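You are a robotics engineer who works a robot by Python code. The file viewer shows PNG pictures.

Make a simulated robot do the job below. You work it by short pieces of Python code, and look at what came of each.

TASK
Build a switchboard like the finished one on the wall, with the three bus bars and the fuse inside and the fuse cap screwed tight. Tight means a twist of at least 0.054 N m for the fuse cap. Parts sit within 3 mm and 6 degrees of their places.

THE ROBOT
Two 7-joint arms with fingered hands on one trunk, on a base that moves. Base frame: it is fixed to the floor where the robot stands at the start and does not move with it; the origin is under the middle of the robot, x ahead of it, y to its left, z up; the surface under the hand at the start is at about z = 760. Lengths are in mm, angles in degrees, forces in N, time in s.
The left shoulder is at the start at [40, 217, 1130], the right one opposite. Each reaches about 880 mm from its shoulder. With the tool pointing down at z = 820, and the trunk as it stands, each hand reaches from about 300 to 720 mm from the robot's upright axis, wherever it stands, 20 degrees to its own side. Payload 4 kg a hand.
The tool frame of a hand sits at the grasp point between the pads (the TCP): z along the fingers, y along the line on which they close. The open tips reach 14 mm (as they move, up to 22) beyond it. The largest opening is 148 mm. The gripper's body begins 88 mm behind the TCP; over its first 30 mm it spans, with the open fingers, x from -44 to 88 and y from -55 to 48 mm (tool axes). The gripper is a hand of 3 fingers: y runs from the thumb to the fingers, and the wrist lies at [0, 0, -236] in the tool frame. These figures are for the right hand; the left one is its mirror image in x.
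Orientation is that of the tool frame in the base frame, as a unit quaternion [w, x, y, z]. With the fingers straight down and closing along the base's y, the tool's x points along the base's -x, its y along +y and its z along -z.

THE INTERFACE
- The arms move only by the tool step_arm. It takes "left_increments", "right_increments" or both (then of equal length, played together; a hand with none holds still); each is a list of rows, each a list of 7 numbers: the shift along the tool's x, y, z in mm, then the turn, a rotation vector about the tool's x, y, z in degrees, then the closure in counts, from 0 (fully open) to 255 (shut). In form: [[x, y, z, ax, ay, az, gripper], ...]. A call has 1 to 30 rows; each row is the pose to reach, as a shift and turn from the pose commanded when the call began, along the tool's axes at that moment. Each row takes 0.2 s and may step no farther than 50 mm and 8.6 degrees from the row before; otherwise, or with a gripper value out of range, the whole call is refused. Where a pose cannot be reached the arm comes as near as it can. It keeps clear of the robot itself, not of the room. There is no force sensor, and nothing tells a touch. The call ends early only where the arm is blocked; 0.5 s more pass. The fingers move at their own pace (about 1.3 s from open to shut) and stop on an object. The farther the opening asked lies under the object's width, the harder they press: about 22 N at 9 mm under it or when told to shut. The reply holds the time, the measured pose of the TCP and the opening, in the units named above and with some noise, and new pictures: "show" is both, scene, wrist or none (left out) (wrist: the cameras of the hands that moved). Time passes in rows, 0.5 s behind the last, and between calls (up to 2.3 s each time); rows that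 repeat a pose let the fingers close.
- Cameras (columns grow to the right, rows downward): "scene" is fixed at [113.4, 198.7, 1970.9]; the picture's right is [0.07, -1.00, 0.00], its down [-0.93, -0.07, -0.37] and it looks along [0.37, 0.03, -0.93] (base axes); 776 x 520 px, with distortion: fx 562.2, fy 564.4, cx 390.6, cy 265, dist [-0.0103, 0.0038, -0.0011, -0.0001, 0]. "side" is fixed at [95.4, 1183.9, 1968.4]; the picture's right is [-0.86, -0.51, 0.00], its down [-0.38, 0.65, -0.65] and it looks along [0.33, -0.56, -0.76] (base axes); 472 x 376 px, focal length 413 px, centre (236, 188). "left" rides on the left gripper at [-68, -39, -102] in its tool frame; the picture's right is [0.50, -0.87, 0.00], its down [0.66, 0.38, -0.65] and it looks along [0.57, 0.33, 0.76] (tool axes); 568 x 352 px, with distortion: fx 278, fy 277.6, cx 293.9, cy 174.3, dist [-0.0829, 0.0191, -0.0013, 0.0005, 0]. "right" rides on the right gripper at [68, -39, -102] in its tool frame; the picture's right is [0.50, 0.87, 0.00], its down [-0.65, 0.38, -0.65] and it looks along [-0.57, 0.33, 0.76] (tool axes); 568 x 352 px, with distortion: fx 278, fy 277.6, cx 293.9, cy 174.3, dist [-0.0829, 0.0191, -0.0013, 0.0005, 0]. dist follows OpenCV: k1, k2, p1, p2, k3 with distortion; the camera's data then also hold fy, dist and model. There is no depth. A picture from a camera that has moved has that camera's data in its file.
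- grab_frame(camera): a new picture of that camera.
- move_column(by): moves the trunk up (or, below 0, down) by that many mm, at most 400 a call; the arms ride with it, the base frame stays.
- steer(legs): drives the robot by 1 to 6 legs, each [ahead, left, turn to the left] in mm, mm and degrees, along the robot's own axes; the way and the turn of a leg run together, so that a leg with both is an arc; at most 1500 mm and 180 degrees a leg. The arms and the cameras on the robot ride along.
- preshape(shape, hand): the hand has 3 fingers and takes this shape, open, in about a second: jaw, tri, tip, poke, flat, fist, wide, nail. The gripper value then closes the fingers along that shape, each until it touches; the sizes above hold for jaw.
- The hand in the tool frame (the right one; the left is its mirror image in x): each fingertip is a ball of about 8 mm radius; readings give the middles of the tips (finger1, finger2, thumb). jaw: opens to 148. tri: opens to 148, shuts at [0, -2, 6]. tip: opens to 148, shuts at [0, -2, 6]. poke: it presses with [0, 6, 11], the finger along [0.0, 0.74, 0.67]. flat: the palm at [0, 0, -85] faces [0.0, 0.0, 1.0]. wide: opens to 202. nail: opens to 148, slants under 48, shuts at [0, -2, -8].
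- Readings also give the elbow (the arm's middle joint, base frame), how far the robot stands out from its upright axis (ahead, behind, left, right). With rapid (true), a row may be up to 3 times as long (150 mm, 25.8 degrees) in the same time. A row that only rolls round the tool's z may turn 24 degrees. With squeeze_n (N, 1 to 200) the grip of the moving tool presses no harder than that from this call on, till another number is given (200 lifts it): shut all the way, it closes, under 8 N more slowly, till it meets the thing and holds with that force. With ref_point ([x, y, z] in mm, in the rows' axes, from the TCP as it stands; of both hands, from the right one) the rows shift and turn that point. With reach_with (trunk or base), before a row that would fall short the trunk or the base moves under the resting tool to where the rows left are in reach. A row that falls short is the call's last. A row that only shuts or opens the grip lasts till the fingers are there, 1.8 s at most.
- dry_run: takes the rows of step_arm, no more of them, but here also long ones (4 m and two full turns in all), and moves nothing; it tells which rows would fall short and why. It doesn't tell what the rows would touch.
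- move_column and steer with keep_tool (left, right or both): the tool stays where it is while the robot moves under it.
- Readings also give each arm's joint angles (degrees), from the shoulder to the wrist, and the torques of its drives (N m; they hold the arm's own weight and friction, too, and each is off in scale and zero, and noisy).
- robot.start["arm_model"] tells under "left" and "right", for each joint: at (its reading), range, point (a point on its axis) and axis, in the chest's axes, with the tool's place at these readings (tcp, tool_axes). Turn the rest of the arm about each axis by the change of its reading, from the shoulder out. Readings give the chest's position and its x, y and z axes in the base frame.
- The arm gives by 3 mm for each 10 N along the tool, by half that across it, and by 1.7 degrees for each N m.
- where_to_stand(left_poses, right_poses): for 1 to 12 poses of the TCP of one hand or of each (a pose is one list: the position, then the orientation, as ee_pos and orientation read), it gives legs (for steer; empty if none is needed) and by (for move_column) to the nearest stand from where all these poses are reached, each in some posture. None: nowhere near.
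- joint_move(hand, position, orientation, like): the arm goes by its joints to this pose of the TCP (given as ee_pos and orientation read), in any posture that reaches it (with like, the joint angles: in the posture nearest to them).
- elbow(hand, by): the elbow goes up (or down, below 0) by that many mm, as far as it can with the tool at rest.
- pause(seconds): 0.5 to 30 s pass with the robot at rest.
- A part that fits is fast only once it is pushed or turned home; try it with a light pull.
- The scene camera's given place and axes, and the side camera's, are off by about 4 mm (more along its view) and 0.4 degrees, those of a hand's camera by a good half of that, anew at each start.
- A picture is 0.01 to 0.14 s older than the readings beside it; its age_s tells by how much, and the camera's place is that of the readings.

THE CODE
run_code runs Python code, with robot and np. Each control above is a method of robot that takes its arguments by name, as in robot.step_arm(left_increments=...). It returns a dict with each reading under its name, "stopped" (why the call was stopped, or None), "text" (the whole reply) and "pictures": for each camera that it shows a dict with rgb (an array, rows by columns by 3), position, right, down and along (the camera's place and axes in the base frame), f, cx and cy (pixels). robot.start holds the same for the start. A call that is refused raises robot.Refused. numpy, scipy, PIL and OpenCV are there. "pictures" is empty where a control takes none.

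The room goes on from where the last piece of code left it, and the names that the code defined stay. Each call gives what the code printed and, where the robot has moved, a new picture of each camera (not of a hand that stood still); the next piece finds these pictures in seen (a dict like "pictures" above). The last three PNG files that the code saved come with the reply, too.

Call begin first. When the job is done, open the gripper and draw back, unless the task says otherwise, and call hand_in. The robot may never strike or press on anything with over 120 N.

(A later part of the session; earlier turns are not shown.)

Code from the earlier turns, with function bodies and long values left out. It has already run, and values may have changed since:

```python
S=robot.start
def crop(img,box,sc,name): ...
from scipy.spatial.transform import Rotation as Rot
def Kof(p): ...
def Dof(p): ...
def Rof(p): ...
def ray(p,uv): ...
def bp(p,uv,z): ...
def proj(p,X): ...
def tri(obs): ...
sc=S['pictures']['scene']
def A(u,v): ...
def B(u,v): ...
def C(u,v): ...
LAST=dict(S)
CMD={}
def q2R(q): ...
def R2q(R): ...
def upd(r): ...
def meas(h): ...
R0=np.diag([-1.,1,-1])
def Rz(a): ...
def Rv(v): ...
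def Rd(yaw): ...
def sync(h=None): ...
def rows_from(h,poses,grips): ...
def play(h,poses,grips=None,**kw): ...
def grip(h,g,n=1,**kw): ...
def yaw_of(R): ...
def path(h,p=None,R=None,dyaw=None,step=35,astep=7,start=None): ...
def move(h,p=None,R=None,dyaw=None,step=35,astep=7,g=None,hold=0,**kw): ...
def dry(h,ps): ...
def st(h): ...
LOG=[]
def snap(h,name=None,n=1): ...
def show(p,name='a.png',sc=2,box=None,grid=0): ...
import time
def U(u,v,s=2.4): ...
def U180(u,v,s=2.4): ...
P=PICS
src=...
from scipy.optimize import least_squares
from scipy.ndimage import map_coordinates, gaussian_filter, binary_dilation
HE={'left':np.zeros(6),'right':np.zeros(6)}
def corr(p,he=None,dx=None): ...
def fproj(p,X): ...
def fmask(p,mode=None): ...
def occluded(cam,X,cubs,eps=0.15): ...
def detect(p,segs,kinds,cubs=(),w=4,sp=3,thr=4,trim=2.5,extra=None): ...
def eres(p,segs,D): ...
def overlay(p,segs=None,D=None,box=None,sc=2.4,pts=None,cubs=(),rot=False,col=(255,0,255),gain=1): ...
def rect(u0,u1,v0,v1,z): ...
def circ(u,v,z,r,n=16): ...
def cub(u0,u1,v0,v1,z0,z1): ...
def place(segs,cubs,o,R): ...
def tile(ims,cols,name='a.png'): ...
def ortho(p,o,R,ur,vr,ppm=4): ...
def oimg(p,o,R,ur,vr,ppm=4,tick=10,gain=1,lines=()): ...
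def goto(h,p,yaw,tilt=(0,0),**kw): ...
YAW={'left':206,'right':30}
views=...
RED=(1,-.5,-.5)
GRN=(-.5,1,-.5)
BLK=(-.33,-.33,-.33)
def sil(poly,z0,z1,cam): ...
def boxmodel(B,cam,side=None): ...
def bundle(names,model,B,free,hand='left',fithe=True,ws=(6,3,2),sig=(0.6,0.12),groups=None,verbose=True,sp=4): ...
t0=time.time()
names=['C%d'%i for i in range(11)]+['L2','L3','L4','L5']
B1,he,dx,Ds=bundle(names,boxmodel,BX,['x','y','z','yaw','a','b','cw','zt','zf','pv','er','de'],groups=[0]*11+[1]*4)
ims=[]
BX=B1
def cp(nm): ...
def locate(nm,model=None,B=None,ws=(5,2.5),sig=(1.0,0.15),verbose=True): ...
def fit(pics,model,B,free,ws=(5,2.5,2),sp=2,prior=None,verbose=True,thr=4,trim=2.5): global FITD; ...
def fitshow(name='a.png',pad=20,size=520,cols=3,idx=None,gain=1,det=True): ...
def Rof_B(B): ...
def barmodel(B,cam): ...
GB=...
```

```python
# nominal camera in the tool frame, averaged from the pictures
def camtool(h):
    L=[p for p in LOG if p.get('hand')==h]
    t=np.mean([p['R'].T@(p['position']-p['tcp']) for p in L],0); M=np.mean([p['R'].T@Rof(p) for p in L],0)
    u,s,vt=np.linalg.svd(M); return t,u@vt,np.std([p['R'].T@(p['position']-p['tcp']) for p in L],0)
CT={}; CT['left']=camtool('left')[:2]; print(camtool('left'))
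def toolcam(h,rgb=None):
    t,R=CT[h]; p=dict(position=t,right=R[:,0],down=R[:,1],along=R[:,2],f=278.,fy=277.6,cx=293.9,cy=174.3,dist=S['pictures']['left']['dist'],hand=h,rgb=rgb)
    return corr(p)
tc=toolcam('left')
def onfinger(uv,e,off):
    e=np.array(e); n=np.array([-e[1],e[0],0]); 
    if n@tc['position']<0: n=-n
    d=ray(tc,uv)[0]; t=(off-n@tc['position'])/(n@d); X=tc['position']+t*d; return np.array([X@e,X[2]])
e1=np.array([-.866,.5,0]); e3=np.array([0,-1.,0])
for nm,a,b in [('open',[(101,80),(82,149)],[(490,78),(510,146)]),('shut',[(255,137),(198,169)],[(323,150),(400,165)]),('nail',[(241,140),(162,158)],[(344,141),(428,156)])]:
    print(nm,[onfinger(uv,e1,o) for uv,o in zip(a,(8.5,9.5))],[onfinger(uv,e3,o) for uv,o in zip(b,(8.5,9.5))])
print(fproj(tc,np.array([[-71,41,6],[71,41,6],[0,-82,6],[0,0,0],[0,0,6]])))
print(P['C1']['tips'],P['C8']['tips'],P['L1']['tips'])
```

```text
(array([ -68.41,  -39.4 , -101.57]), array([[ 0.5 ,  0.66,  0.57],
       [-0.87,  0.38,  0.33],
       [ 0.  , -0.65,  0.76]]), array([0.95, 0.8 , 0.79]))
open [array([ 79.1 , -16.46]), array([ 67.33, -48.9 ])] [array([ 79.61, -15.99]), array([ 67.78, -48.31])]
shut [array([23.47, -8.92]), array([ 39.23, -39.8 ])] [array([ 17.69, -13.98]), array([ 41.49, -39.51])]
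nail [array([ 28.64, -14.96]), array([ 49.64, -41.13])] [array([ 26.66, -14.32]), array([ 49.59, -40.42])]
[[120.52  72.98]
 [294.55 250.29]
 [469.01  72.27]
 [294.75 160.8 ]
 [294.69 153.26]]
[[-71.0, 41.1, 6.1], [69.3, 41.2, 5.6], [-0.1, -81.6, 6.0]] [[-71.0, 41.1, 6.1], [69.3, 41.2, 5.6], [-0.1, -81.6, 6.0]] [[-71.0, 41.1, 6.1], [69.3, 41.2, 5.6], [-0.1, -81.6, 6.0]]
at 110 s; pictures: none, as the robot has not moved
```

```python
t,Rc=CT['left']
for i in range(11):
    p=P['C%d'%i]; Rt=Rof(p)@Rc.T; tcpc=p['position']-Rt@t
    print(i,'cam-derived minus reading',tcpc-p['tcp'],Rot.from_matrix(Rt@p['R'].T).as_rotvec(degrees=True),' dx',p['dx'], 'vis-cmd',tcpc+p['dx'][:3]-views[i][0])
for i in range(4):
    g=robot.grab_frame(camera='left')['pictures']['left']; r=robot.pause(seconds=0.5); print(g['position'],r['left_ee_pos'])
for i in range(3):
    r=robot.step_arm(left_increments=[[0,0,0,0,0,0,0]],show='wrist'); print(r['pictures']['left']['position'],r['left_ee_pos'],robot.grab_frame(camera='left')['pictures']['left']['position'])
```

```text
0 cam-derived minus reading [-0.1   1.19 -0.62] [ 0.01 -0.11 -0.12]  dx [ 0.01 -0.78  1.1  -0.1  -0.07  0.07] vis-cmd [ 0.21  0.31 -2.82]
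1 cam-derived minus reading [ 1.4  -0.03  0.74] [-0.05  0.11 -0.17]  dx [-0.23  0.24 -0.03 -0.08 -0.21  0.08] vis-cmd [-0.03  0.01 -0.89]
2 cam-derived minus reading [ 0.29 -0.39  0.43] [ 0.12 -0.09 -0.04]  dx [ 0.07  0.95 -0.4  -0.08  0.16  0.02] vis-cmd [ 0.57 -0.05 -0.56]
3 cam-derived minus reading [0.48 1.48 0.94] [ 0.02 -0.07 -0.08]  dx [ 0.46 -0.91 -1.81  0.06 -0.01  0.02] vis-cmd [ 0.14  0.58 -0.87]
4 cam-derived minus reading [-1.2  -0.1   0.47] [-0.11 -0.1   0.03]  dx [ 0.18 -0.07  0.11  0.01 -0.1   0.04] vis-cmd [-0.32  0.24 -1.03]
5 cam-derived minus reading [-0.36  0.56 -1.21] [0.   0.01 0.01]  dx [ 0.26  0.27  0.93 -0.03 -0.02  0.01] vis-cmd [-0.1  -0.47 -1.78]
6 cam-derived minus reading [ 0.67  1.99 -0.09] [ 0.04  0.   -0.07]  dx [-0.99 -0.5  -0.09 -0.09 -0.04 -0.06] vis-cmd [-1.22  0.99 -0.98]
7 cam-derived minus reading [-0.59  0.14 -0.73] [-0.08 -0.1   0.19]  dx [ 0.8   0.52  1.21  0.05 -0.03 -0.14] vis-cmd [-0.49  1.06 -0.72]
8 cam-derived minus reading [ 0.87  0.78 -0.36] [ 0.1  -0.03 -0.04]  dx [-0.58  0.07  0.01 -0.05 -0.05  0.01] vis-cmd [ 0.19  1.44 -0.44]
9 cam-derived minus reading [ 1.01 -0.28  1.09] [0.03 0.01 0.09]  dx [-0.17  0.78 -0.9   0.04 -0.05 -0.06] vis-cmd [ 0.84  1.   -1.51]
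10 cam-derived minus reading [-0.68  1.4   0.98] [ 0.06  0.06 -0.01]  dx [ 0.18 -0.58 -0.22 -0.04 -0.02  0.01] vis-cmd [-0.5   2.22 -0.94]
[546.6 472.7 980.3] [495.0, 531.5, 878.3]
[546.6 472.8 980.3] [495.1, 531.5, 878.4]
[546.6 472.9 980.4] [495.1, 531.5, 878.4]
[546.6 472.9 980.4] [495.1, 531.5, 878.4]
[546.7 472.8 980.4] [495.1, 531.5, 878.4] [546.7 472.8 980.4]
[546.6 472.8 980.4] [495.1, 531.5, 878.4] [546.6 472.8 980.4]
[546.6 472.8 980.4] [495.1, 531.5, 878.4] [546.6 472.8 980.4]
at 113 s; pictures: scene, side
```

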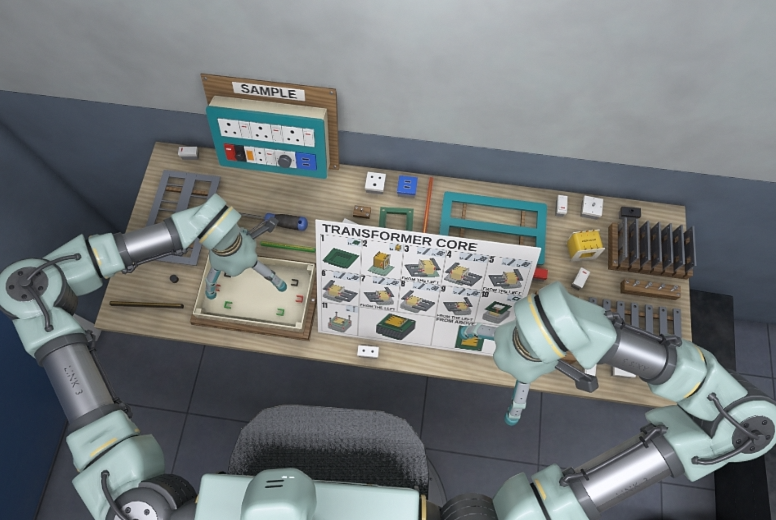

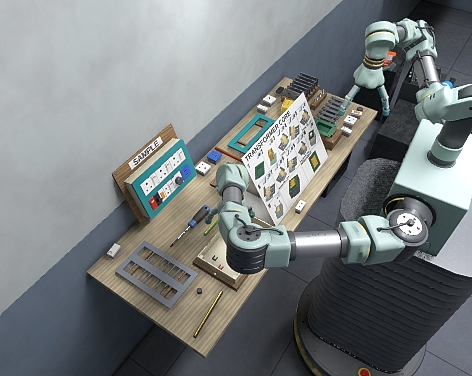

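```python
def nomcam(h):
    s=1 if h=='right' else -1
    r=np.array([0.5,0.8660*s,0]); a=np.array([-0.5663*s,0.32695,0.7566]); a/=np.linalg.norm(a); d=np.cross(a,r)
    return np.array([68.42*s,-39.5,-101.6]),np.array([r,d,a]).T
print(nomcam('left')[1]-CT['left'][1],Rot.from_matrix(nomcam('left')[1].T@CT['left'][1]).as_rotvec(degrees=True))
CT={h:nomcam(h) for h in ('left','right')}
def fuse(p):
    t,Rc=CT[p['hand']]; Rt=Rof(p)@Rc.T; tc_=p['position']-Rt@t
    R=Rv(0.5*Rot.from_matrix(p['R']@Rt.T).as_rotvec(degrees=True))@Rt; c=(tc_+p['tcp'])/2
    p['tcp'],p['R']=c,R; p['position']=c+R@t; p['right'],p['down'],p['along']=(R@Rc).T; p['fused']=True
_snap=snap
def snap(h,name=None,n=3):
    p=_snap(h,name,n)
    if h in CT: fuse(p); p['cmd']=CMD[h]
    return p
for p in LOG:
    if p.get('hand') and not p.get('fused'): fuse(p); p.pop('dx',None)
BX,he,dx,Ds=bundle(names,boxmodel,BX,['x','y','z','yaw','a','b','cw','zt','zf','pv','er','de'],groups=[0]*11+[1]*4,ws=(4,2),sig=(0.45,0.08))
HE['left']=he.copy()
for nm,d in zip(names,dx): P[nm]['dx']=d
def tcpv(p):
    p=P[p] if isinstance(p,str) else p; d=p.get('dx',np.zeros(6)); return p['tcp']+d[:3],Rv(d[3:])@p['R']
def g_of_r(r): return float(np.clip(255*(1-(r-8)/74),0,255))
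move('left',[495,531,900]); goto('left',[540,500,900],86.8,g=g_of_r(23))
Rg=Rd(86.8); tg=np.array([GB['x'],GB['y'],0])+Rg[:,1]*3.8
goto('left',[tg[0],tg[1],815],86.8,step=20); st('left'); p=snap('left','g1'); print(p['tips'])
q=cp('g1'); s,k,c=barmodel(GB,q['position']); a=np.array(q['rgb']); a[q['_m']]//=2
tile([overlay(q,s,sc=2),show(a,None,1.2)],2)
```

```text
[[-0. -0.  0.]
 [-0. -0. -0.]
 [-0. -0. -0.]] [ 0.01 -0.01  0.  ]
C0 220 med 0.10 [-0.19 -0.55  0.75 -0.07 -0.07  0.03]
C1 271 med 0.14 [ 0.21 -0.08  0.27 -0.08 -0.13  0.02]
C2 258 med 0.09 [ 0.06  0.49 -0.26 -0.02  0.08  0.02]
C3 208 med 0.13 [ 0.5  -0.29 -1.4   0.06 -0.03 -0.04]
C4 206 med 0.09 [-0.33 -0.19  0.3  -0.02 -0.04  0.05]
C5 197 med 0.09 [ 0.04  0.23  0.3  -0.01 -0.    0.02]
C6 209 med 0.08 [-0.62  0.17 -0.22 -0.04 -0.03 -0.08]
C7 257 med 0.10 [ 0.54  0.22  0.65  0.02 -0.03 -0.04]
C8 252 med 0.09 [-0.24  0.13 -0.26 -0.02 -0.04 -0.  ]
C9 155 med 0.05 [ 0.26  0.4  -0.48  0.02 -0.06 -0.01]
C10 204 med 0.09 [-0.23 -0.53  0.37 -0.03 -0.04  0.04]
L2 183 med 0.09 [ 0.01  0.18  0.06  0.03  0.03 -0.  ]
L3 238 med 0.09 [-0.28  0.17 -0.21  0.01 -0.05 -0.02]
L4 185 med 0.06 [ 0.3   0.04  0.01 -0.02  0.    0.04]
L5 236 med 0.08 [-0.04 -0.39  0.14 -0.03 -0.01 -0.02]
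he [-0.56  0.08 -1.91  0.26  0.08  0.14] groups [[-0.24  0.56 -0.01 -0.03 -0.11  0.03]]
{'x': 481.22, 'y': 527.68, 'z': 806.29, 'yaw': -93.37, 'a': 118.48, 'b': 73.52, 'cw': 6.95, 'ci': 4.5, 'zt': -29.17, 'zf': -35.1, 'eo': 3.0, 'ei': -11.5, 'pv': 36.03, 'er': 100.03, 'de': 18.07}
left p [596.  478.6 813.4] yaw 86.9 tilt [-0.32  0.17] err [-0.89  0.87 -1.6 ] [0.17 0.32 0.12] w 29.4 
   q [82.9, 25.4, -96.3, 69.2, -121.5, 94.8, 12.5] elbow [376.5, 643.6, 1106.0] chest [4.3, 296.8, 1152.7] base [-2.3, 297.0, 0.1]
[[-18.9, 12.7, 6.3], [20.1, 11.8, 6.3], [0.0, -24.0, 5.6]]
at 119 s; pictures: scene, left, side
```

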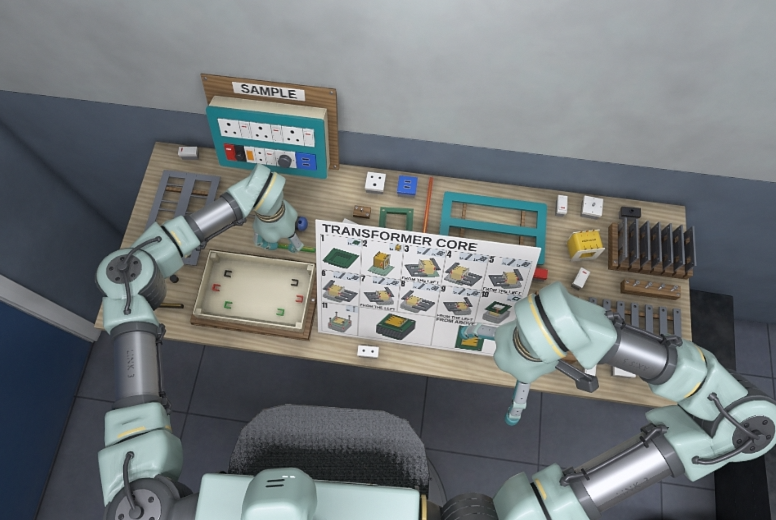

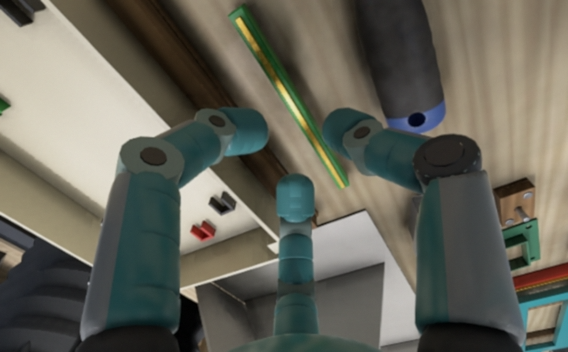

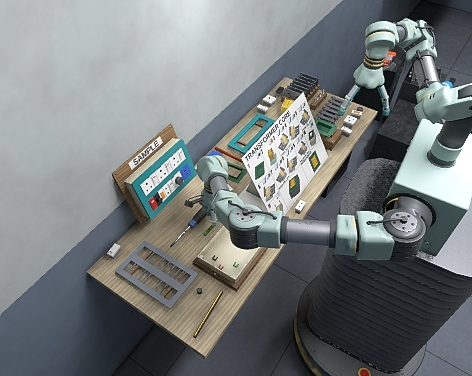

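View /workdir/runs/start0/a.png

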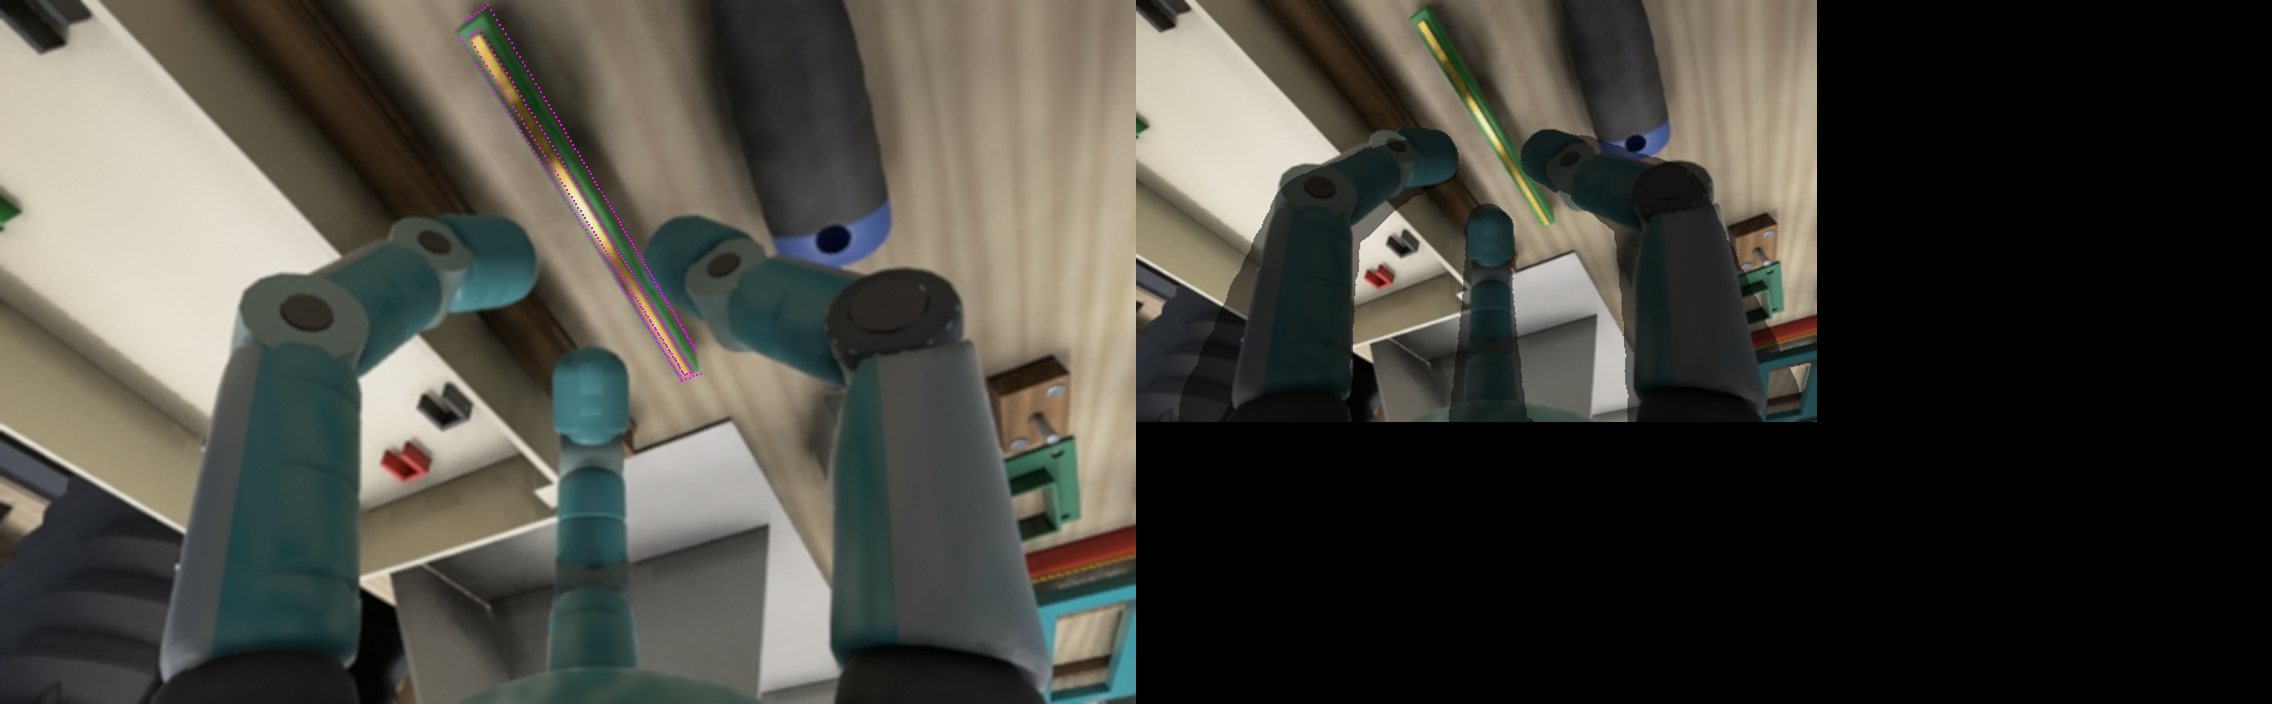

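```python
locate('g1')
GB=fit(['C0','C2','C3','C4','C5','C6','L2','L3','L4','g1'],barmodel,GB,['x','y','z','yaw','L','w','h','sw','se'],ws=(3,2),trim=1.5)
print(tcpv('g1')[0]-CMD['left'][0])
tg=np.array([GB['x'],GB['y'],0])+Rg[:,1]*3.8
off=tcpv('g1')[0]-CMD['left'][0]
goto('left',np.array([tg[0],tg[1],790])-off,86.8,step=10); p=snap('left','g2'); locate('g2'); print(tcpv('g2')[0],tg); st('left')
b2=fit(['g2'],barmodel,GB,['x','y','yaw'],trim=1.5)
overlay(cp('g2'),barmodel(b2,cp('g2')['position'])[0],sc=2).save('a.png')
```

```text
locate g1 206 med 0.09 dx [0.33 0.15 0.38 0.11 0.04 0.1 ] sd [0.25 0.44 0.37]
fit n [101, 157, 109, 213, 237, 88, 83, 56, 215, 388] med [0.14, 0.2, 0.2, 0.13, 0.13, 0.17, 0.19, 0.25, 0.22, 0.17] x=600.33(0.02) y=477.95(0.15) z=762.74(0.07) yaw=-93.33(0.02) L=126.10(0.29) w=7.02(0.05) h=12.69(0.09) sw=2.92(0.03) se=2.88(0.23)
[-0.18  0.35 -1.47]
locate g2 157 med 0.08 dx [-0.14  0.02  0.35  0.2   0.04  0.07] sd [0.32 0.47 0.35]
[596.21 478.43 790.19] [596.53 478.16   0.  ]
left p [596.8 478.8 790.5] yaw 86.9 tilt [-0.16  0.17] err [ 0.08  0.99 -0.97] [0.17 0.16 0.12] w 29.4 
   q [80.5, 24.8, -96.2, 67.6, -122.0, 92.5, 12.8] elbow [375.9, 641.0, 1091.3] chest [4.2, 296.9, 1152.7] base [-2.3, 297.0, 0.1]
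fit n [442] med [0.22] x=600.21(0.02) y=477.60(0.07) yaw=-93.39(0.03)
at 121 s; pictures: scene, left, side, a.png
```

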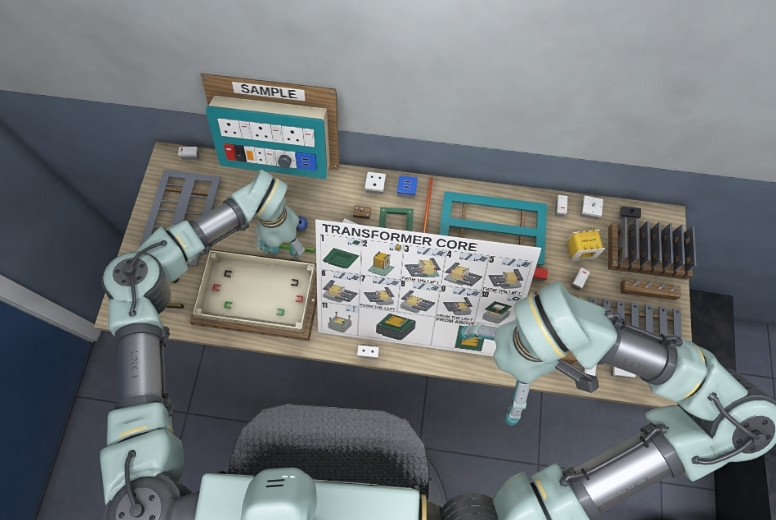

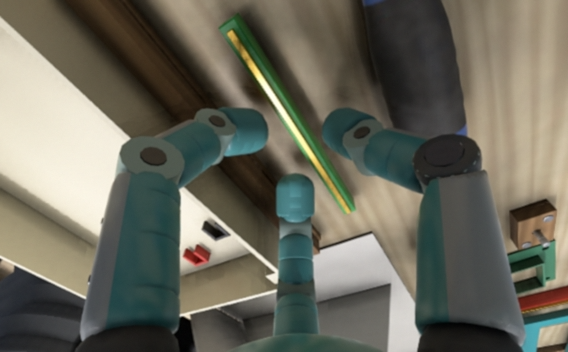

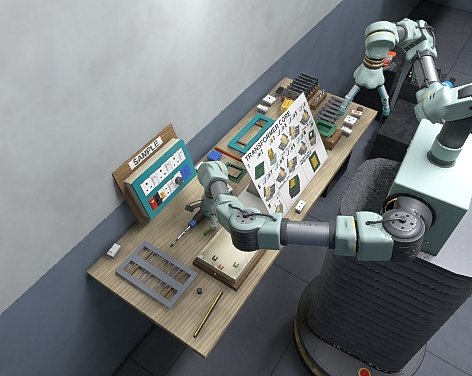

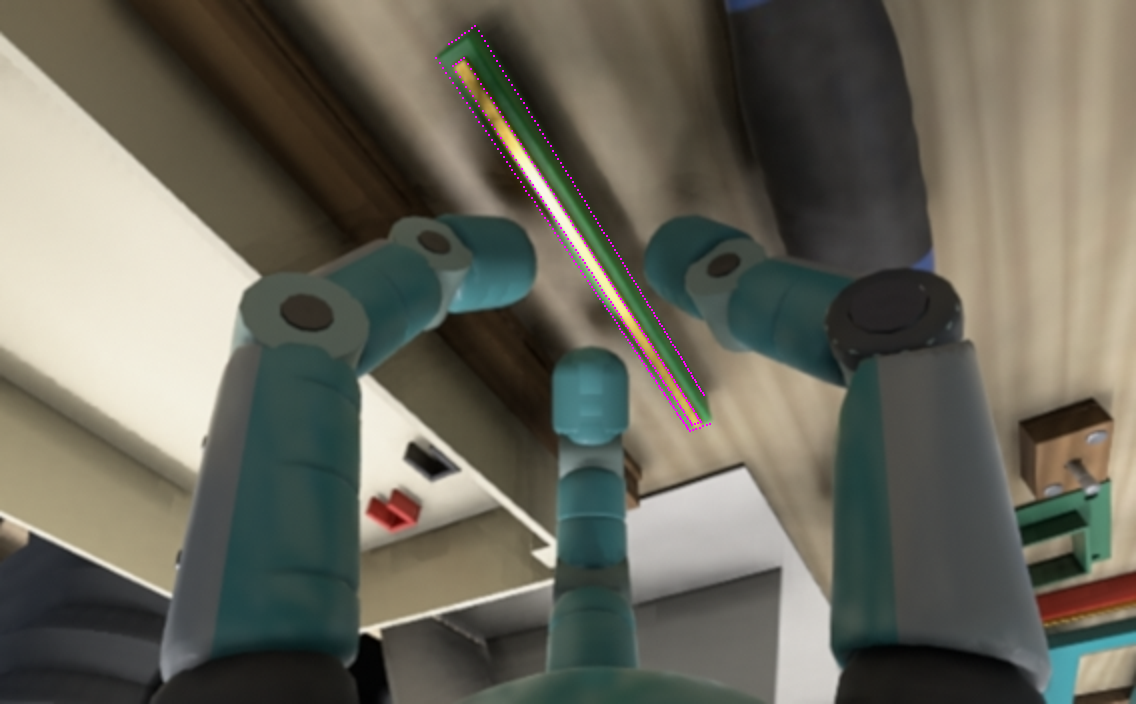

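```python
def rel(h,d,dyaw=0,**kw):
    return move(h,CMD[h][0]+np.array(d,float),dyaw=dyaw,**kw) if not dyaw else (YAW.__setitem__(h,YAW[h]+dyaw) or move(h,CMD[h][0]+np.array(d,float),dyaw=dyaw,**kw))
def tips(h):
    t=np.array(LAST[h+'_fingertips']); print('  w',LAST[h+'_grip_width'],'tips',t.tolist(),'r',np.hypot(t[:,0],t[:,1]),'tcp-cmd',meas(h)[0]-CMD[h][0])
rel('left',[0,0,-12.7],step=5); tips('left')
grip('left',255,2,squeeze_n=6); tips('left'); snap('left','g3')
grip('left',255,3,squeeze_n=20); tips('left'); snap('left','g4')
rel('left',[0,0,24],step=6); tips('left'); snap('left','g5')
tile([show(n,None,2.2,(160,0,430,260)) for n in ('g3','g4','g5')],3)
```

```text
w 29.4 tips [[-18.9, 12.7, 6.3], [20.1, 11.8, 6.3], [0.0, -24.0, 5.6]] r [22.77 23.31 24.  ] tcp-cmd [-0.92  0.39 -1.87]
  w 7.0 tips [[-7.4, 7.0, 4.9], [8.4, 7.1, 5.6], [-0.8, -13.1, 6.7]] r [10.19 11.   13.12] tcp-cmd [-0.82  0.49 -2.07]
  w 7.7 tips [[-4.8, 5.5, 4.1], [6.0, 6.3, 4.3], [-0.5, -11.9, 5.8]] r [ 7.3   8.7  11.91] tcp-cmd [-0.72  0.49 -1.97]
  w 7.6 tips [[-4.8, 5.5, 4.1], [6.0, 6.3, 4.3], [-0.5, -11.9, 5.8]] r [ 7.3   8.7  11.91] tcp-cmd [-0.62  1.99 -1.77]
at 127 s; pictures: scene, left, side, a.png
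```

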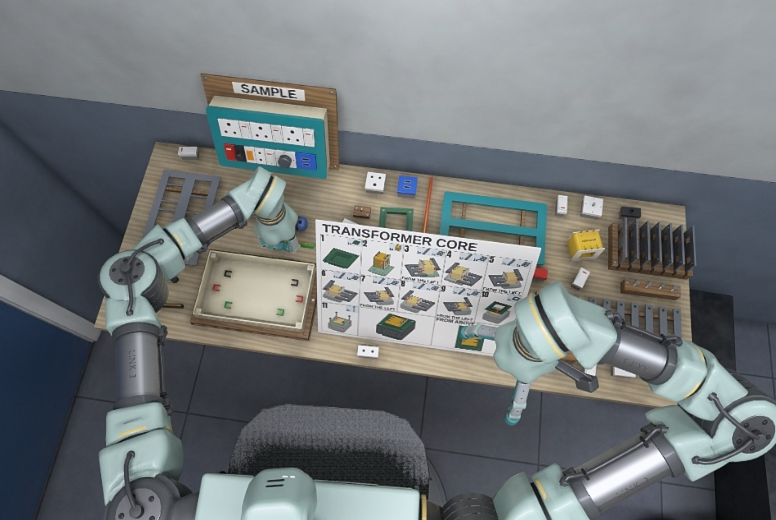

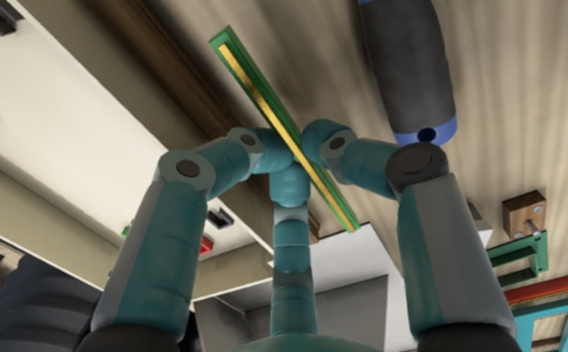

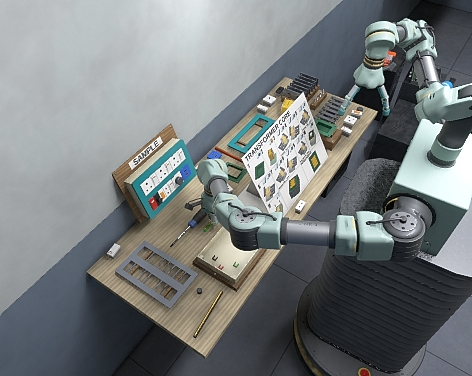

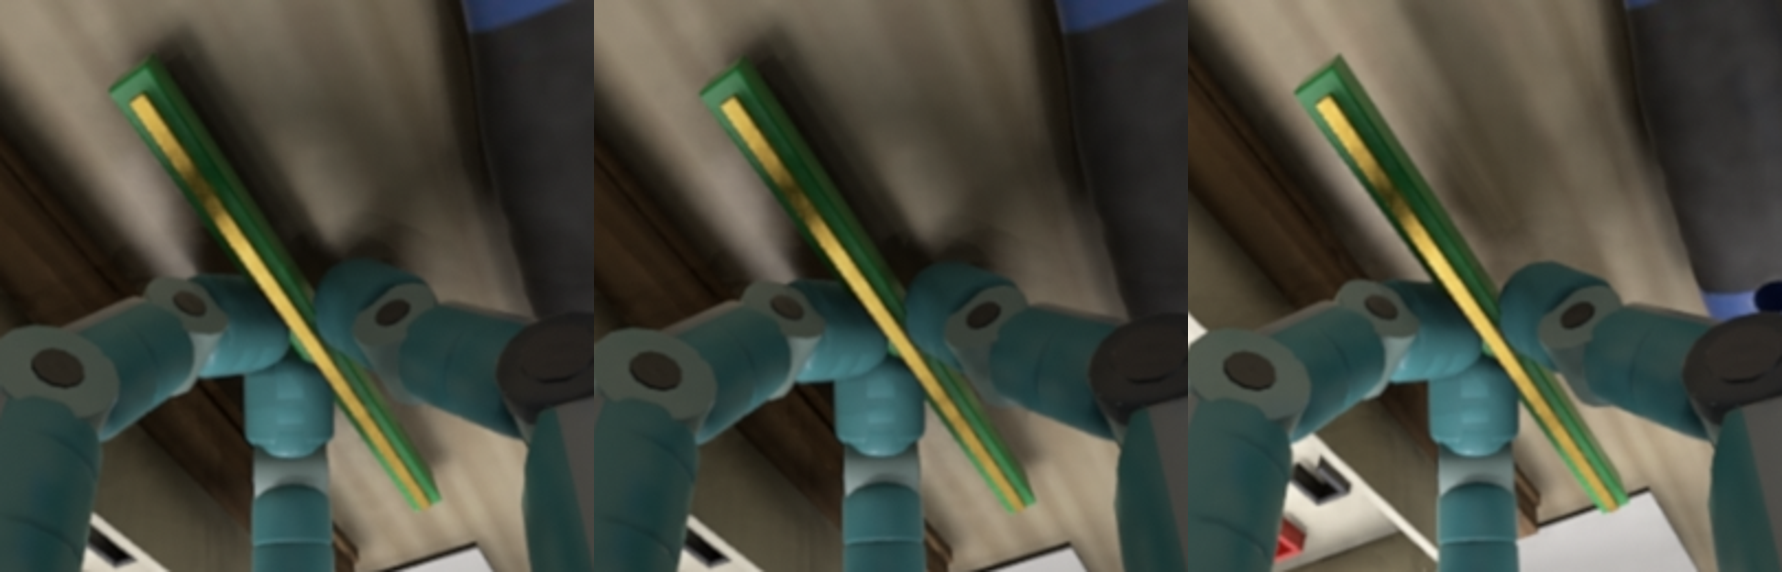

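```python
def Rof_B(B): return Rz(B['yaw'])@Rv([B.get('rx',0),B.get('ry',0),0])
def poseB(B): return np.array([B['x'],B['y'],B['z']]),Rof_B(B)
def setpose(B,o,R):
    B=dict(B); yaw=np.degrees(np.arctan2(R[1,0]-R[0,1],R[0,0]+R[1,1])); rv=Rot.from_matrix(Rz(-yaw)@R).as_rotvec(degrees=True)
    B.update(x=o[0],y=o[1],z=o[2],yaw=yaw+rv[2],rx=rv[0],ry=rv[1]); return B
def to_tool(B,nm):
    c,R=tcpv(nm); o,Ro=poseB(B); return R.T@(o-c),R.T@Ro
def from_tool(B,T,nm):
    c,R=tcpv(nm); return setpose(B,c+R@T[0],R@T[1])
POSE6=['x','y','z','yaw','rx','ry']
def pT(T): print('   in tool: o',T[0],'rot',Rot.from_matrix(R0@T[1]).as_euler('xyz',degrees=True))
for n in ('g3','g4','g5'): locate(n)
b3=fit(['g3'],barmodel,setpose(GB,*poseB(GB)),['x','y','yaw','rx'],trim=1.5,ws=(6,3,2)); pT(to_tool(b3,'g3'))
b4=fit(['g4'],barmodel,b3,['x','y','yaw','rx'],trim=1.5); T=to_tool(b4,'g4'); pT(T)
b5=fit(['g5'],barmodel,from_tool(b4,T,'g5'),POSE6,trim=1.5,prior=dict(z=1,ry=1,rx=3)); T5=to_tool(b5,'g5'); pT(T5)
fitshow(size=900)
```

```text
locate g3 98 med 0.07 dx [-0.31  0.58 -0.25  0.12  0.06  0.09] sd [0.43 0.45 0.38]
locate g4 107 med 0.08 dx [-0.23  0.59 -0.2   0.12  0.06  0.09] sd [0.42 0.45 0.38]
locate g5 161 med 0.08 dx [ 0.42 -0.02 -0.2   0.09  0.1   0.12] sd [0.35 0.45 0.44]
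fit n [355] med [0.12] x=598.92(0.04) y=477.53(0.07) yaw=-92.66(0.02) rx=-2.69(0.17)
   in tool: o [ 1.85 -3.29 13.65] rot [  -2.41   -0.3  -179.73]
fit n [339] med [0.12] x=598.59(0.04) y=477.57(0.06) yaw=-92.44(0.02) rx=-2.18(0.18)
   in tool: o [ 1.9  -2.87 13.7 ] rot [  -1.91   -0.3  -179.52]
fit n [334] med [0.13] x=598.76(0.10) y=477.35(0.09) z=786.33(0.35) yaw=-92.72(0.10) rx=-2.76(0.24) ry=-0.00(0.30)
   in tool: o [ 1.96 -2.63 14.14] rot [  -2.5    -0.32 -179.74]
at 127 s; pictures: a.png
```

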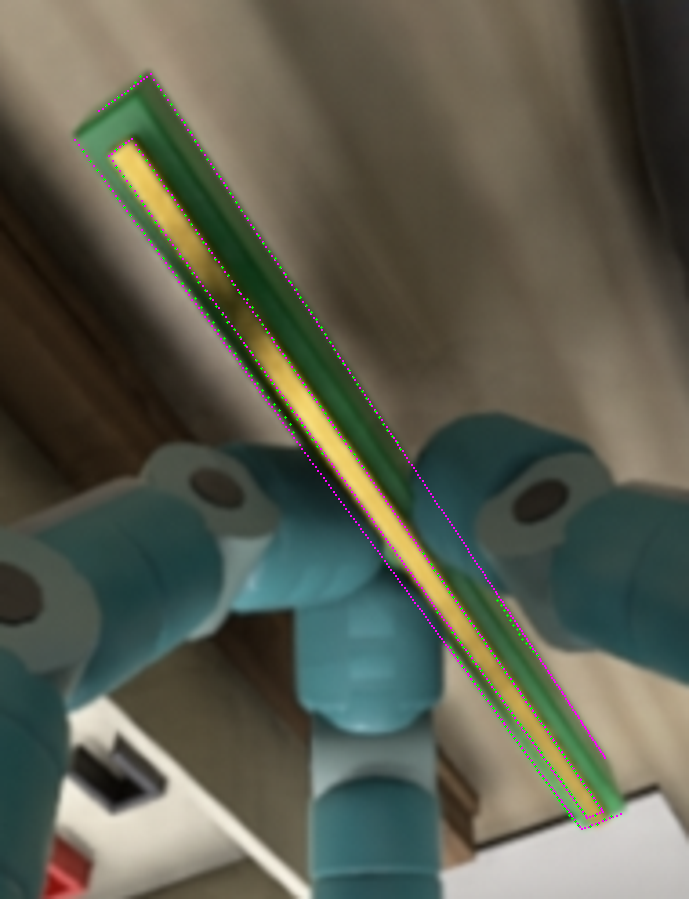

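```python
GB2=dict(GB,h=11,sh=2)
GB2=fit(['C4','C5','L4','g1','g2'],barmodel,GB2,['x','y','z','yaw','L','w','h','sw','se','sh'],ws=(3,2,1.5),trim=1.5)
b3=fit(['g3'],barmodel,GB2,['x','y','yaw','rx'],trim=1.5,ws=(6,3,2)); pT(to_tool(b3,'g3'))
tile([show('g5',None,9,(195,15,265,95)),show('g2',None,9,(205,5,275,85))],2)
```

```text
fit n [215, 238, 214, 376, 443] med [0.17, 0.1, 0.16, 0.12, 0.18] x=600.30(0.01) y=477.64(0.11) z=763.29(0.14) yaw=-93.37(0.02) L=126.37(0.23) w=7.60(0.09) h=11.34(0.25) sw=2.84(0.03) se=2.74(0.20) sh=1.60(0.13)
Traceback (most recent call last):
  File "code23", line 4, in <module>
    b3=fit(['g3'],barmodel,GB2,['x','y','yaw','rx'],trim=1.5,ws=(6,3,2)); pT(to_tool(b3,'g3'))
  File "code15", line 31, in fit
    so=least_squares(res,[B[k] for k in free],diff_step=1e-6,x_scale=1.0); B.update(zip(free,[float(v) for v in so.x]))
                          ~^^^
KeyError: 'rx'
at 127 s; pictures: none, as the robot has not moved
```

```python
GB2.update(rx=0,ry=0)
b3=fit(['g3'],barmodel,GB2,['x','y','yaw','rx'],trim=1.5,ws=(6,3,2)); pT(to_tool(b3,'g3'))
b5=fit(['g5'],barmodel,from_tool(b3,to_tool(b3,'g3'),'g5'),POSE6,trim=1.5,prior=dict(z=1,ry=1,rx=3)); T5=to_tool(b5,'g5'); pT(T5)
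tile([overlay(cp('g5'),barmodel(b5,cp('g5')['position'])[0],None,(195,15,265,95),8),show('g5',None,8,(195,15,265,95)),show('g2',None,8,(205,5,275,85))],3)
```

```text
fit n [356] med [0.12] x=598.76(0.04) y=477.40(0.06) yaw=-92.65(0.02) rx=-3.90(0.18)
   in tool: o [ 1.99 -3.14 13.11] rot [  -3.62   -0.3  -179.73]
fit n [338] med [0.14] x=598.78(0.10) y=477.27(0.09) z=787.46(0.35) yaw=-92.77(0.10) rx=-4.13(0.23) ry=0.16(0.30)
   in tool: o [ 2.03 -2.64 13.01] rot [  -3.87   -0.15 -179.8 ]
at 127 s; pictures: a.png
```

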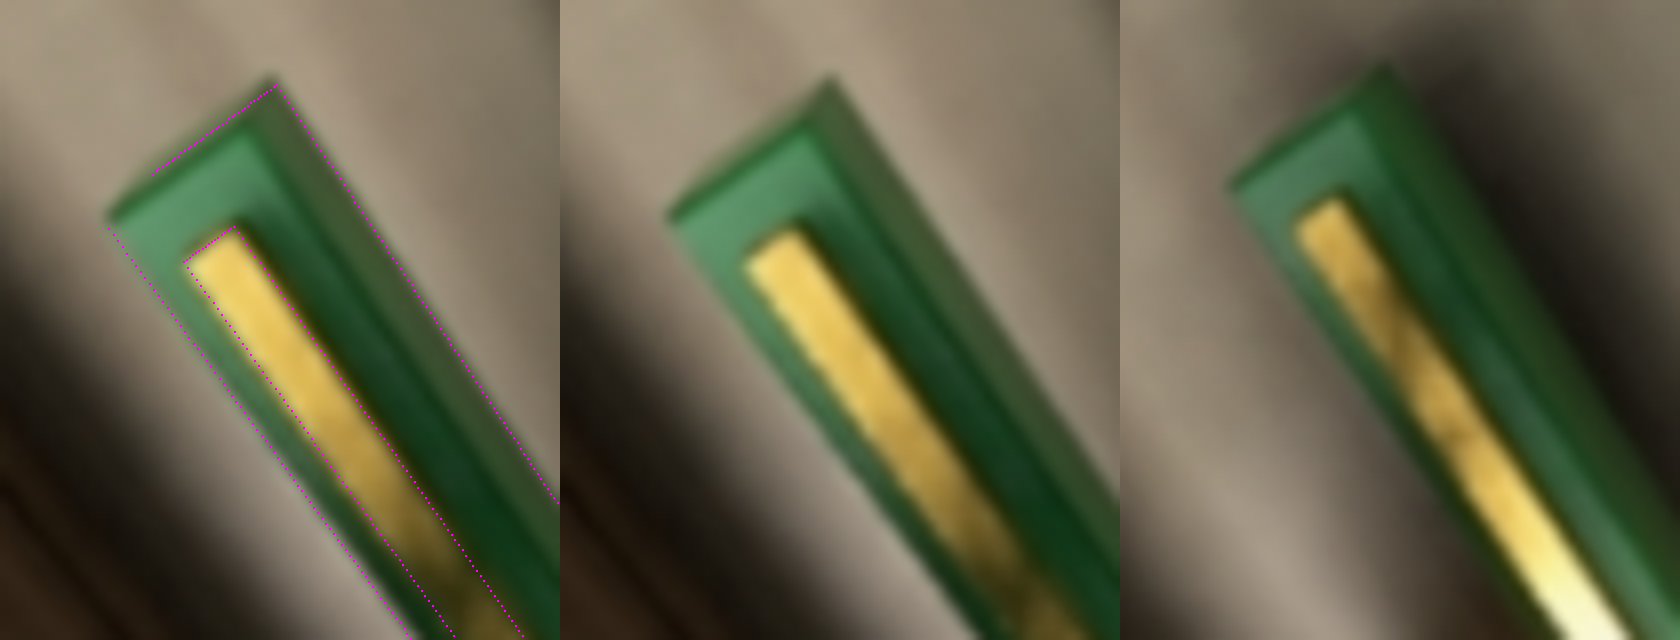

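```python
def boxpt(u,v,z): return np.array([BX['x'],BX['y'],0])+Rz(BX['yaw'])@np.array([u,v,0.])+[0,0,z]
def tcp_for(T,o,R):
    Rt=R@T[1].T; return np.array(o)-Rt@T[0],Rt
def unwrap(h,R):
    y=yaw_of(R); return y+360*np.round((YAW[h]-y)/360)
def gopose(h,p,R,yaw=None,**kw):
    y=unwrap(h,R) if yaw is None else yaw_of(R)+360*np.round((yaw-yaw_of(R))/360); d=y-YAW[h]; YAW[h]=y
    return move(h,p,R,dyaw=d,**kw)
def servo(h,nm,B,o,R,tilt=(1,1),apply=True,step=5):
    """move so that the held thing (pose B in picture nm) comes to (o,R); tilt = gains about the thing's x,y"""
    oc,Rc=poseB(B); rv=Rot.from_matrix(Rc.T@R).as_rotvec(degrees=True); e=rv.copy(); rv[:2]*=tilt
    dR=Rc@Rv(rv)@Rc.T; c,_=tcpv(nm); cn=np.array(o)+dR@(c-oc); pc,Rcm=P[nm]['cmd']
    print('   servo: err (box axes)',(oc-np.array(o))@Rz(BX['yaw']),'rot to go',e)
    if apply: gopose(h,pc+cn-c,dR@Rcm,step=step,astep=3)
    return (oc-np.array(o))@Rz(BX['yaw']),e
ZF=BX['z']+BX['zf']; ZC=BX['z']+BX['zt']; RB=Rz(BX['yaw']); print(ZF,ZC)
pt,Rt=tcp_for((T5[0],T5[1]),boxpt(0,-36.03,ZC+6),RB); Rt=Rd(yaw_of(Rt))
rel('left',[0,0,45],step=15); gopose('left',[pt[0],pt[1],845],Rt,step=25); gopose('left',pt+[0,0,1.2],Rt,step=12)
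snap('left','g6'); locate('g6')
b6=fit(['g6'],barmodel,from_tool(b5,T5,'g6'),POSE6,trim=1.5,prior=dict(z=1,ry=1,rx=2)); pT(to_tool(b6,'g6'))
servo('left','g6',b6,boxpt(0,-36.03,ZC+5),RB,apply=False)
q=cp('g6'); s,k,c=boxmodel(BX,q['position']); overlay(q,np.r_[s,barmodel(b6,q['position'])[0]],None,(100,0,470,280),3).save('a.png')
```

```text
771.1885230970729 777.1187421192648
locate g6 155 med 0.10 dx [-0.15  0.57 -0.5   0.25  0.01  0.02] sd [0.06 0.06 0.08]
fit n [359] med [0.15] x=443.75(0.10) y=530.05(0.09) z=782.70(0.34) yaw=-92.95(0.10) rx=-2.90(0.22) ry=-0.19(0.29)
   in tool: o [ 2.31 -2.75 13.31] rot [  -2.92   -0.65 -179.37]
   servo: err (box axes) [-0.16 -1.52  0.58] rot to go [ 2.9   0.2  -0.42]
at 133 s; pictures: scene, left, side, a.png
```

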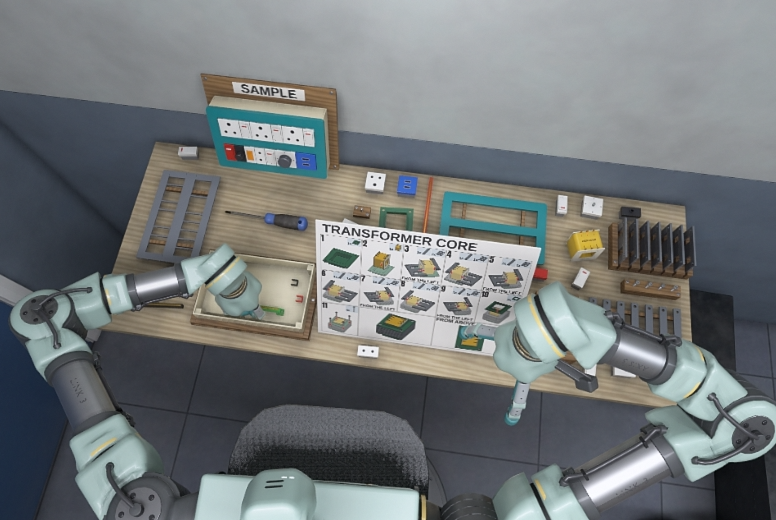

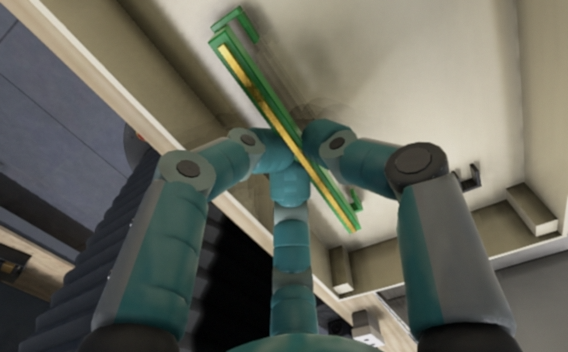

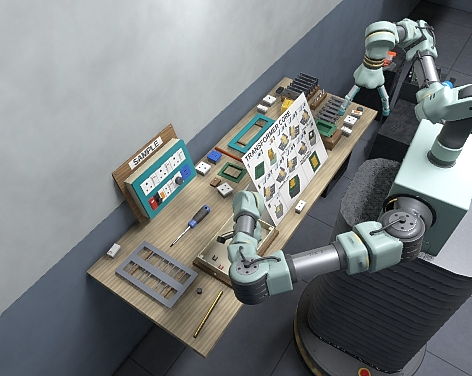

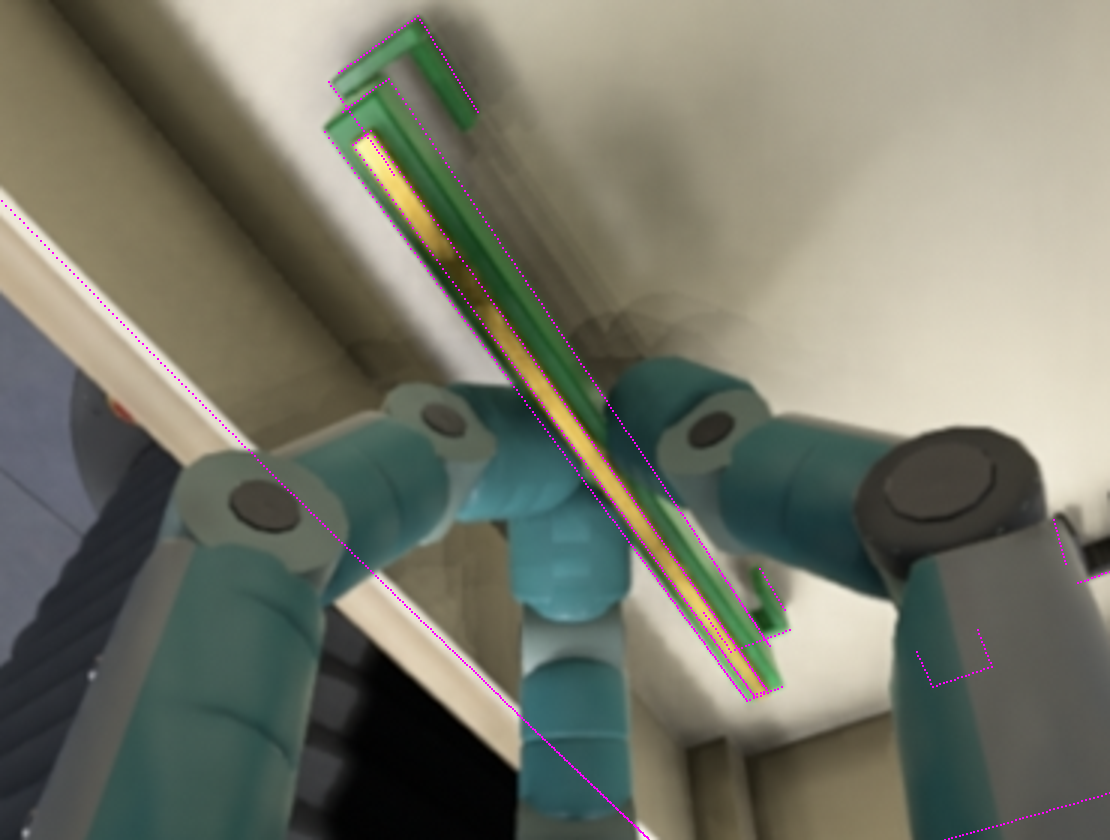

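```python
src=src.replace("""            q=uv[j]+np.outer(off,nr[j])
""","""            hw=0
            if isinstance(k,str) and k=='R':
                dd=s[1]-s[0]; dd=np.array([-dd[1],dd[0],0]); dd*=1.5/np.linalg.norm(dd); hw=max(0.9,abs((fproj(p,X[j]+dd)-uv[j])@nr[j])); hw=round(hw*4)/4
            off=np.arange(-w-1.5-hw,w+1.51+hw,0.25)
            q=uv[j]+np.outer(off,nr[j])
""").replace("""            if isinstance(k,str) and k in 'rd':
""","""            if hw:
                l=pr.mean(1); d=(l[6:]-l[:-6])/1.5; m2=int(hw*8); g=np.where((d[:-m2]>0)&(d[m2:]<0),np.sqrt(np.abs(d[:-m2]*d[m2:])),0)*2; oo=off[3:-3][:-m2]+hw
            elif isinstance(k,str) and k in 'rd':
""")
_he=HE; open('lib_fit.py','w').write(src); exec(src); HE=_he
_bm=boxmodel
def boxmodel(B,cam):
    s,k,c=_bm(B,cam); return s,['R']*4+k[4:],c
BX2,he2,dx2,_=bundle(names,boxmodel,BX,['x','y','z','yaw','a','b','cw','zt','zf','pv','er','de'],groups=[0]*11+[1]*4,ws=(3,2),sig=(0.45,0.08),verbose=False)
print(he2,{k:round(float(v),2) for k,v in BX2.items()})
BX=BX2; HE['left']=he2; ZF=BX['z']+BX['zf']; ZC=BX['z']+BX['zt']; RB=Rz(BX['yaw'])
for nm,d in zip(names,dx2): P[nm]['dx']=d
locate('g6'); b6=fit(['g6'],barmodel,from_tool(b5,T5,'g6'),POSE6,trim=1.5,prior=dict(z=1,ry=1,rx=2)); T6=to_tool(b6,'g6')
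servo('left','g6',b6,boxpt(0,-36.03,ZC+3),RB,tilt=(0.5,1))
snap('left','g7'); locate('g7',ws=(3,2)); b7=fit(['g7'],barmodel,from_tool(b6,T6,'g7'),POSE6,trim=1.5,ws=(2,1.5),prior=dict(z=.5,ry=.5,rx=1)); pT(to_tool(b7,'g7'))
servo('left','g7',b7,boxpt(0,-36.03,ZC+3),RB,apply=False)
q=cp('g7'); s,k,c=boxmodel(BX,q['position']); overlay(q,np.r_[s,barmodel(b7,q['position'])[0]],None,(100,0,470,280),3).save('a.png')
```

```text
[-0.64  0.08 -1.54  0.32  0.08  0.17] {'x': 481.12, 'y': 527.65, 'z': 805.88, 'yaw': -93.39, 'a': 118.48, 'b': 73.46, 'cw': 6.95, 'ci': 4.5, 'zt': -29.2, 'zf': -35.09, 'eo': 3.0, 'ei': -11.5, 'pv': 36.01, 'er': 100.08, 'de': 18.09}
locate g6 157 med 0.06 dx [-0.14  0.68 -0.79  0.1   0.05  0.02] sd [0.06 0.06 0.08]
fit n [359] med [0.15] x=443.63(0.10) y=530.06(0.09) z=782.10(0.34) yaw=-92.98(0.10) rx=-2.91(0.22) ry=-0.28(0.29)
   servo: err (box axes) [-0.19 -1.53  2.42] rot to go [ 2.91  0.29 -0.41]
locate g7 162 med 0.06 dx [ 0.79 -0.13 -0.67 -0.09 -0.06  0.04] sd [0.06 0.06 0.07]
fit n [357] med [0.11] x=445.13(0.08) y=530.03(0.09) z=779.86(0.28) yaw=-93.45(0.08) rx=-1.38(0.19) ry=-0.06(0.26)
   in tool: o [ 2.16 -2.71 13.49] rot [  -2.78   -0.56 -179.37]
   servo: err (box axes) [-0.25 -0.03  0.19] rot to go [1.38 0.06 0.06]
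at 134 s; pictures: scene, side, a.png
```

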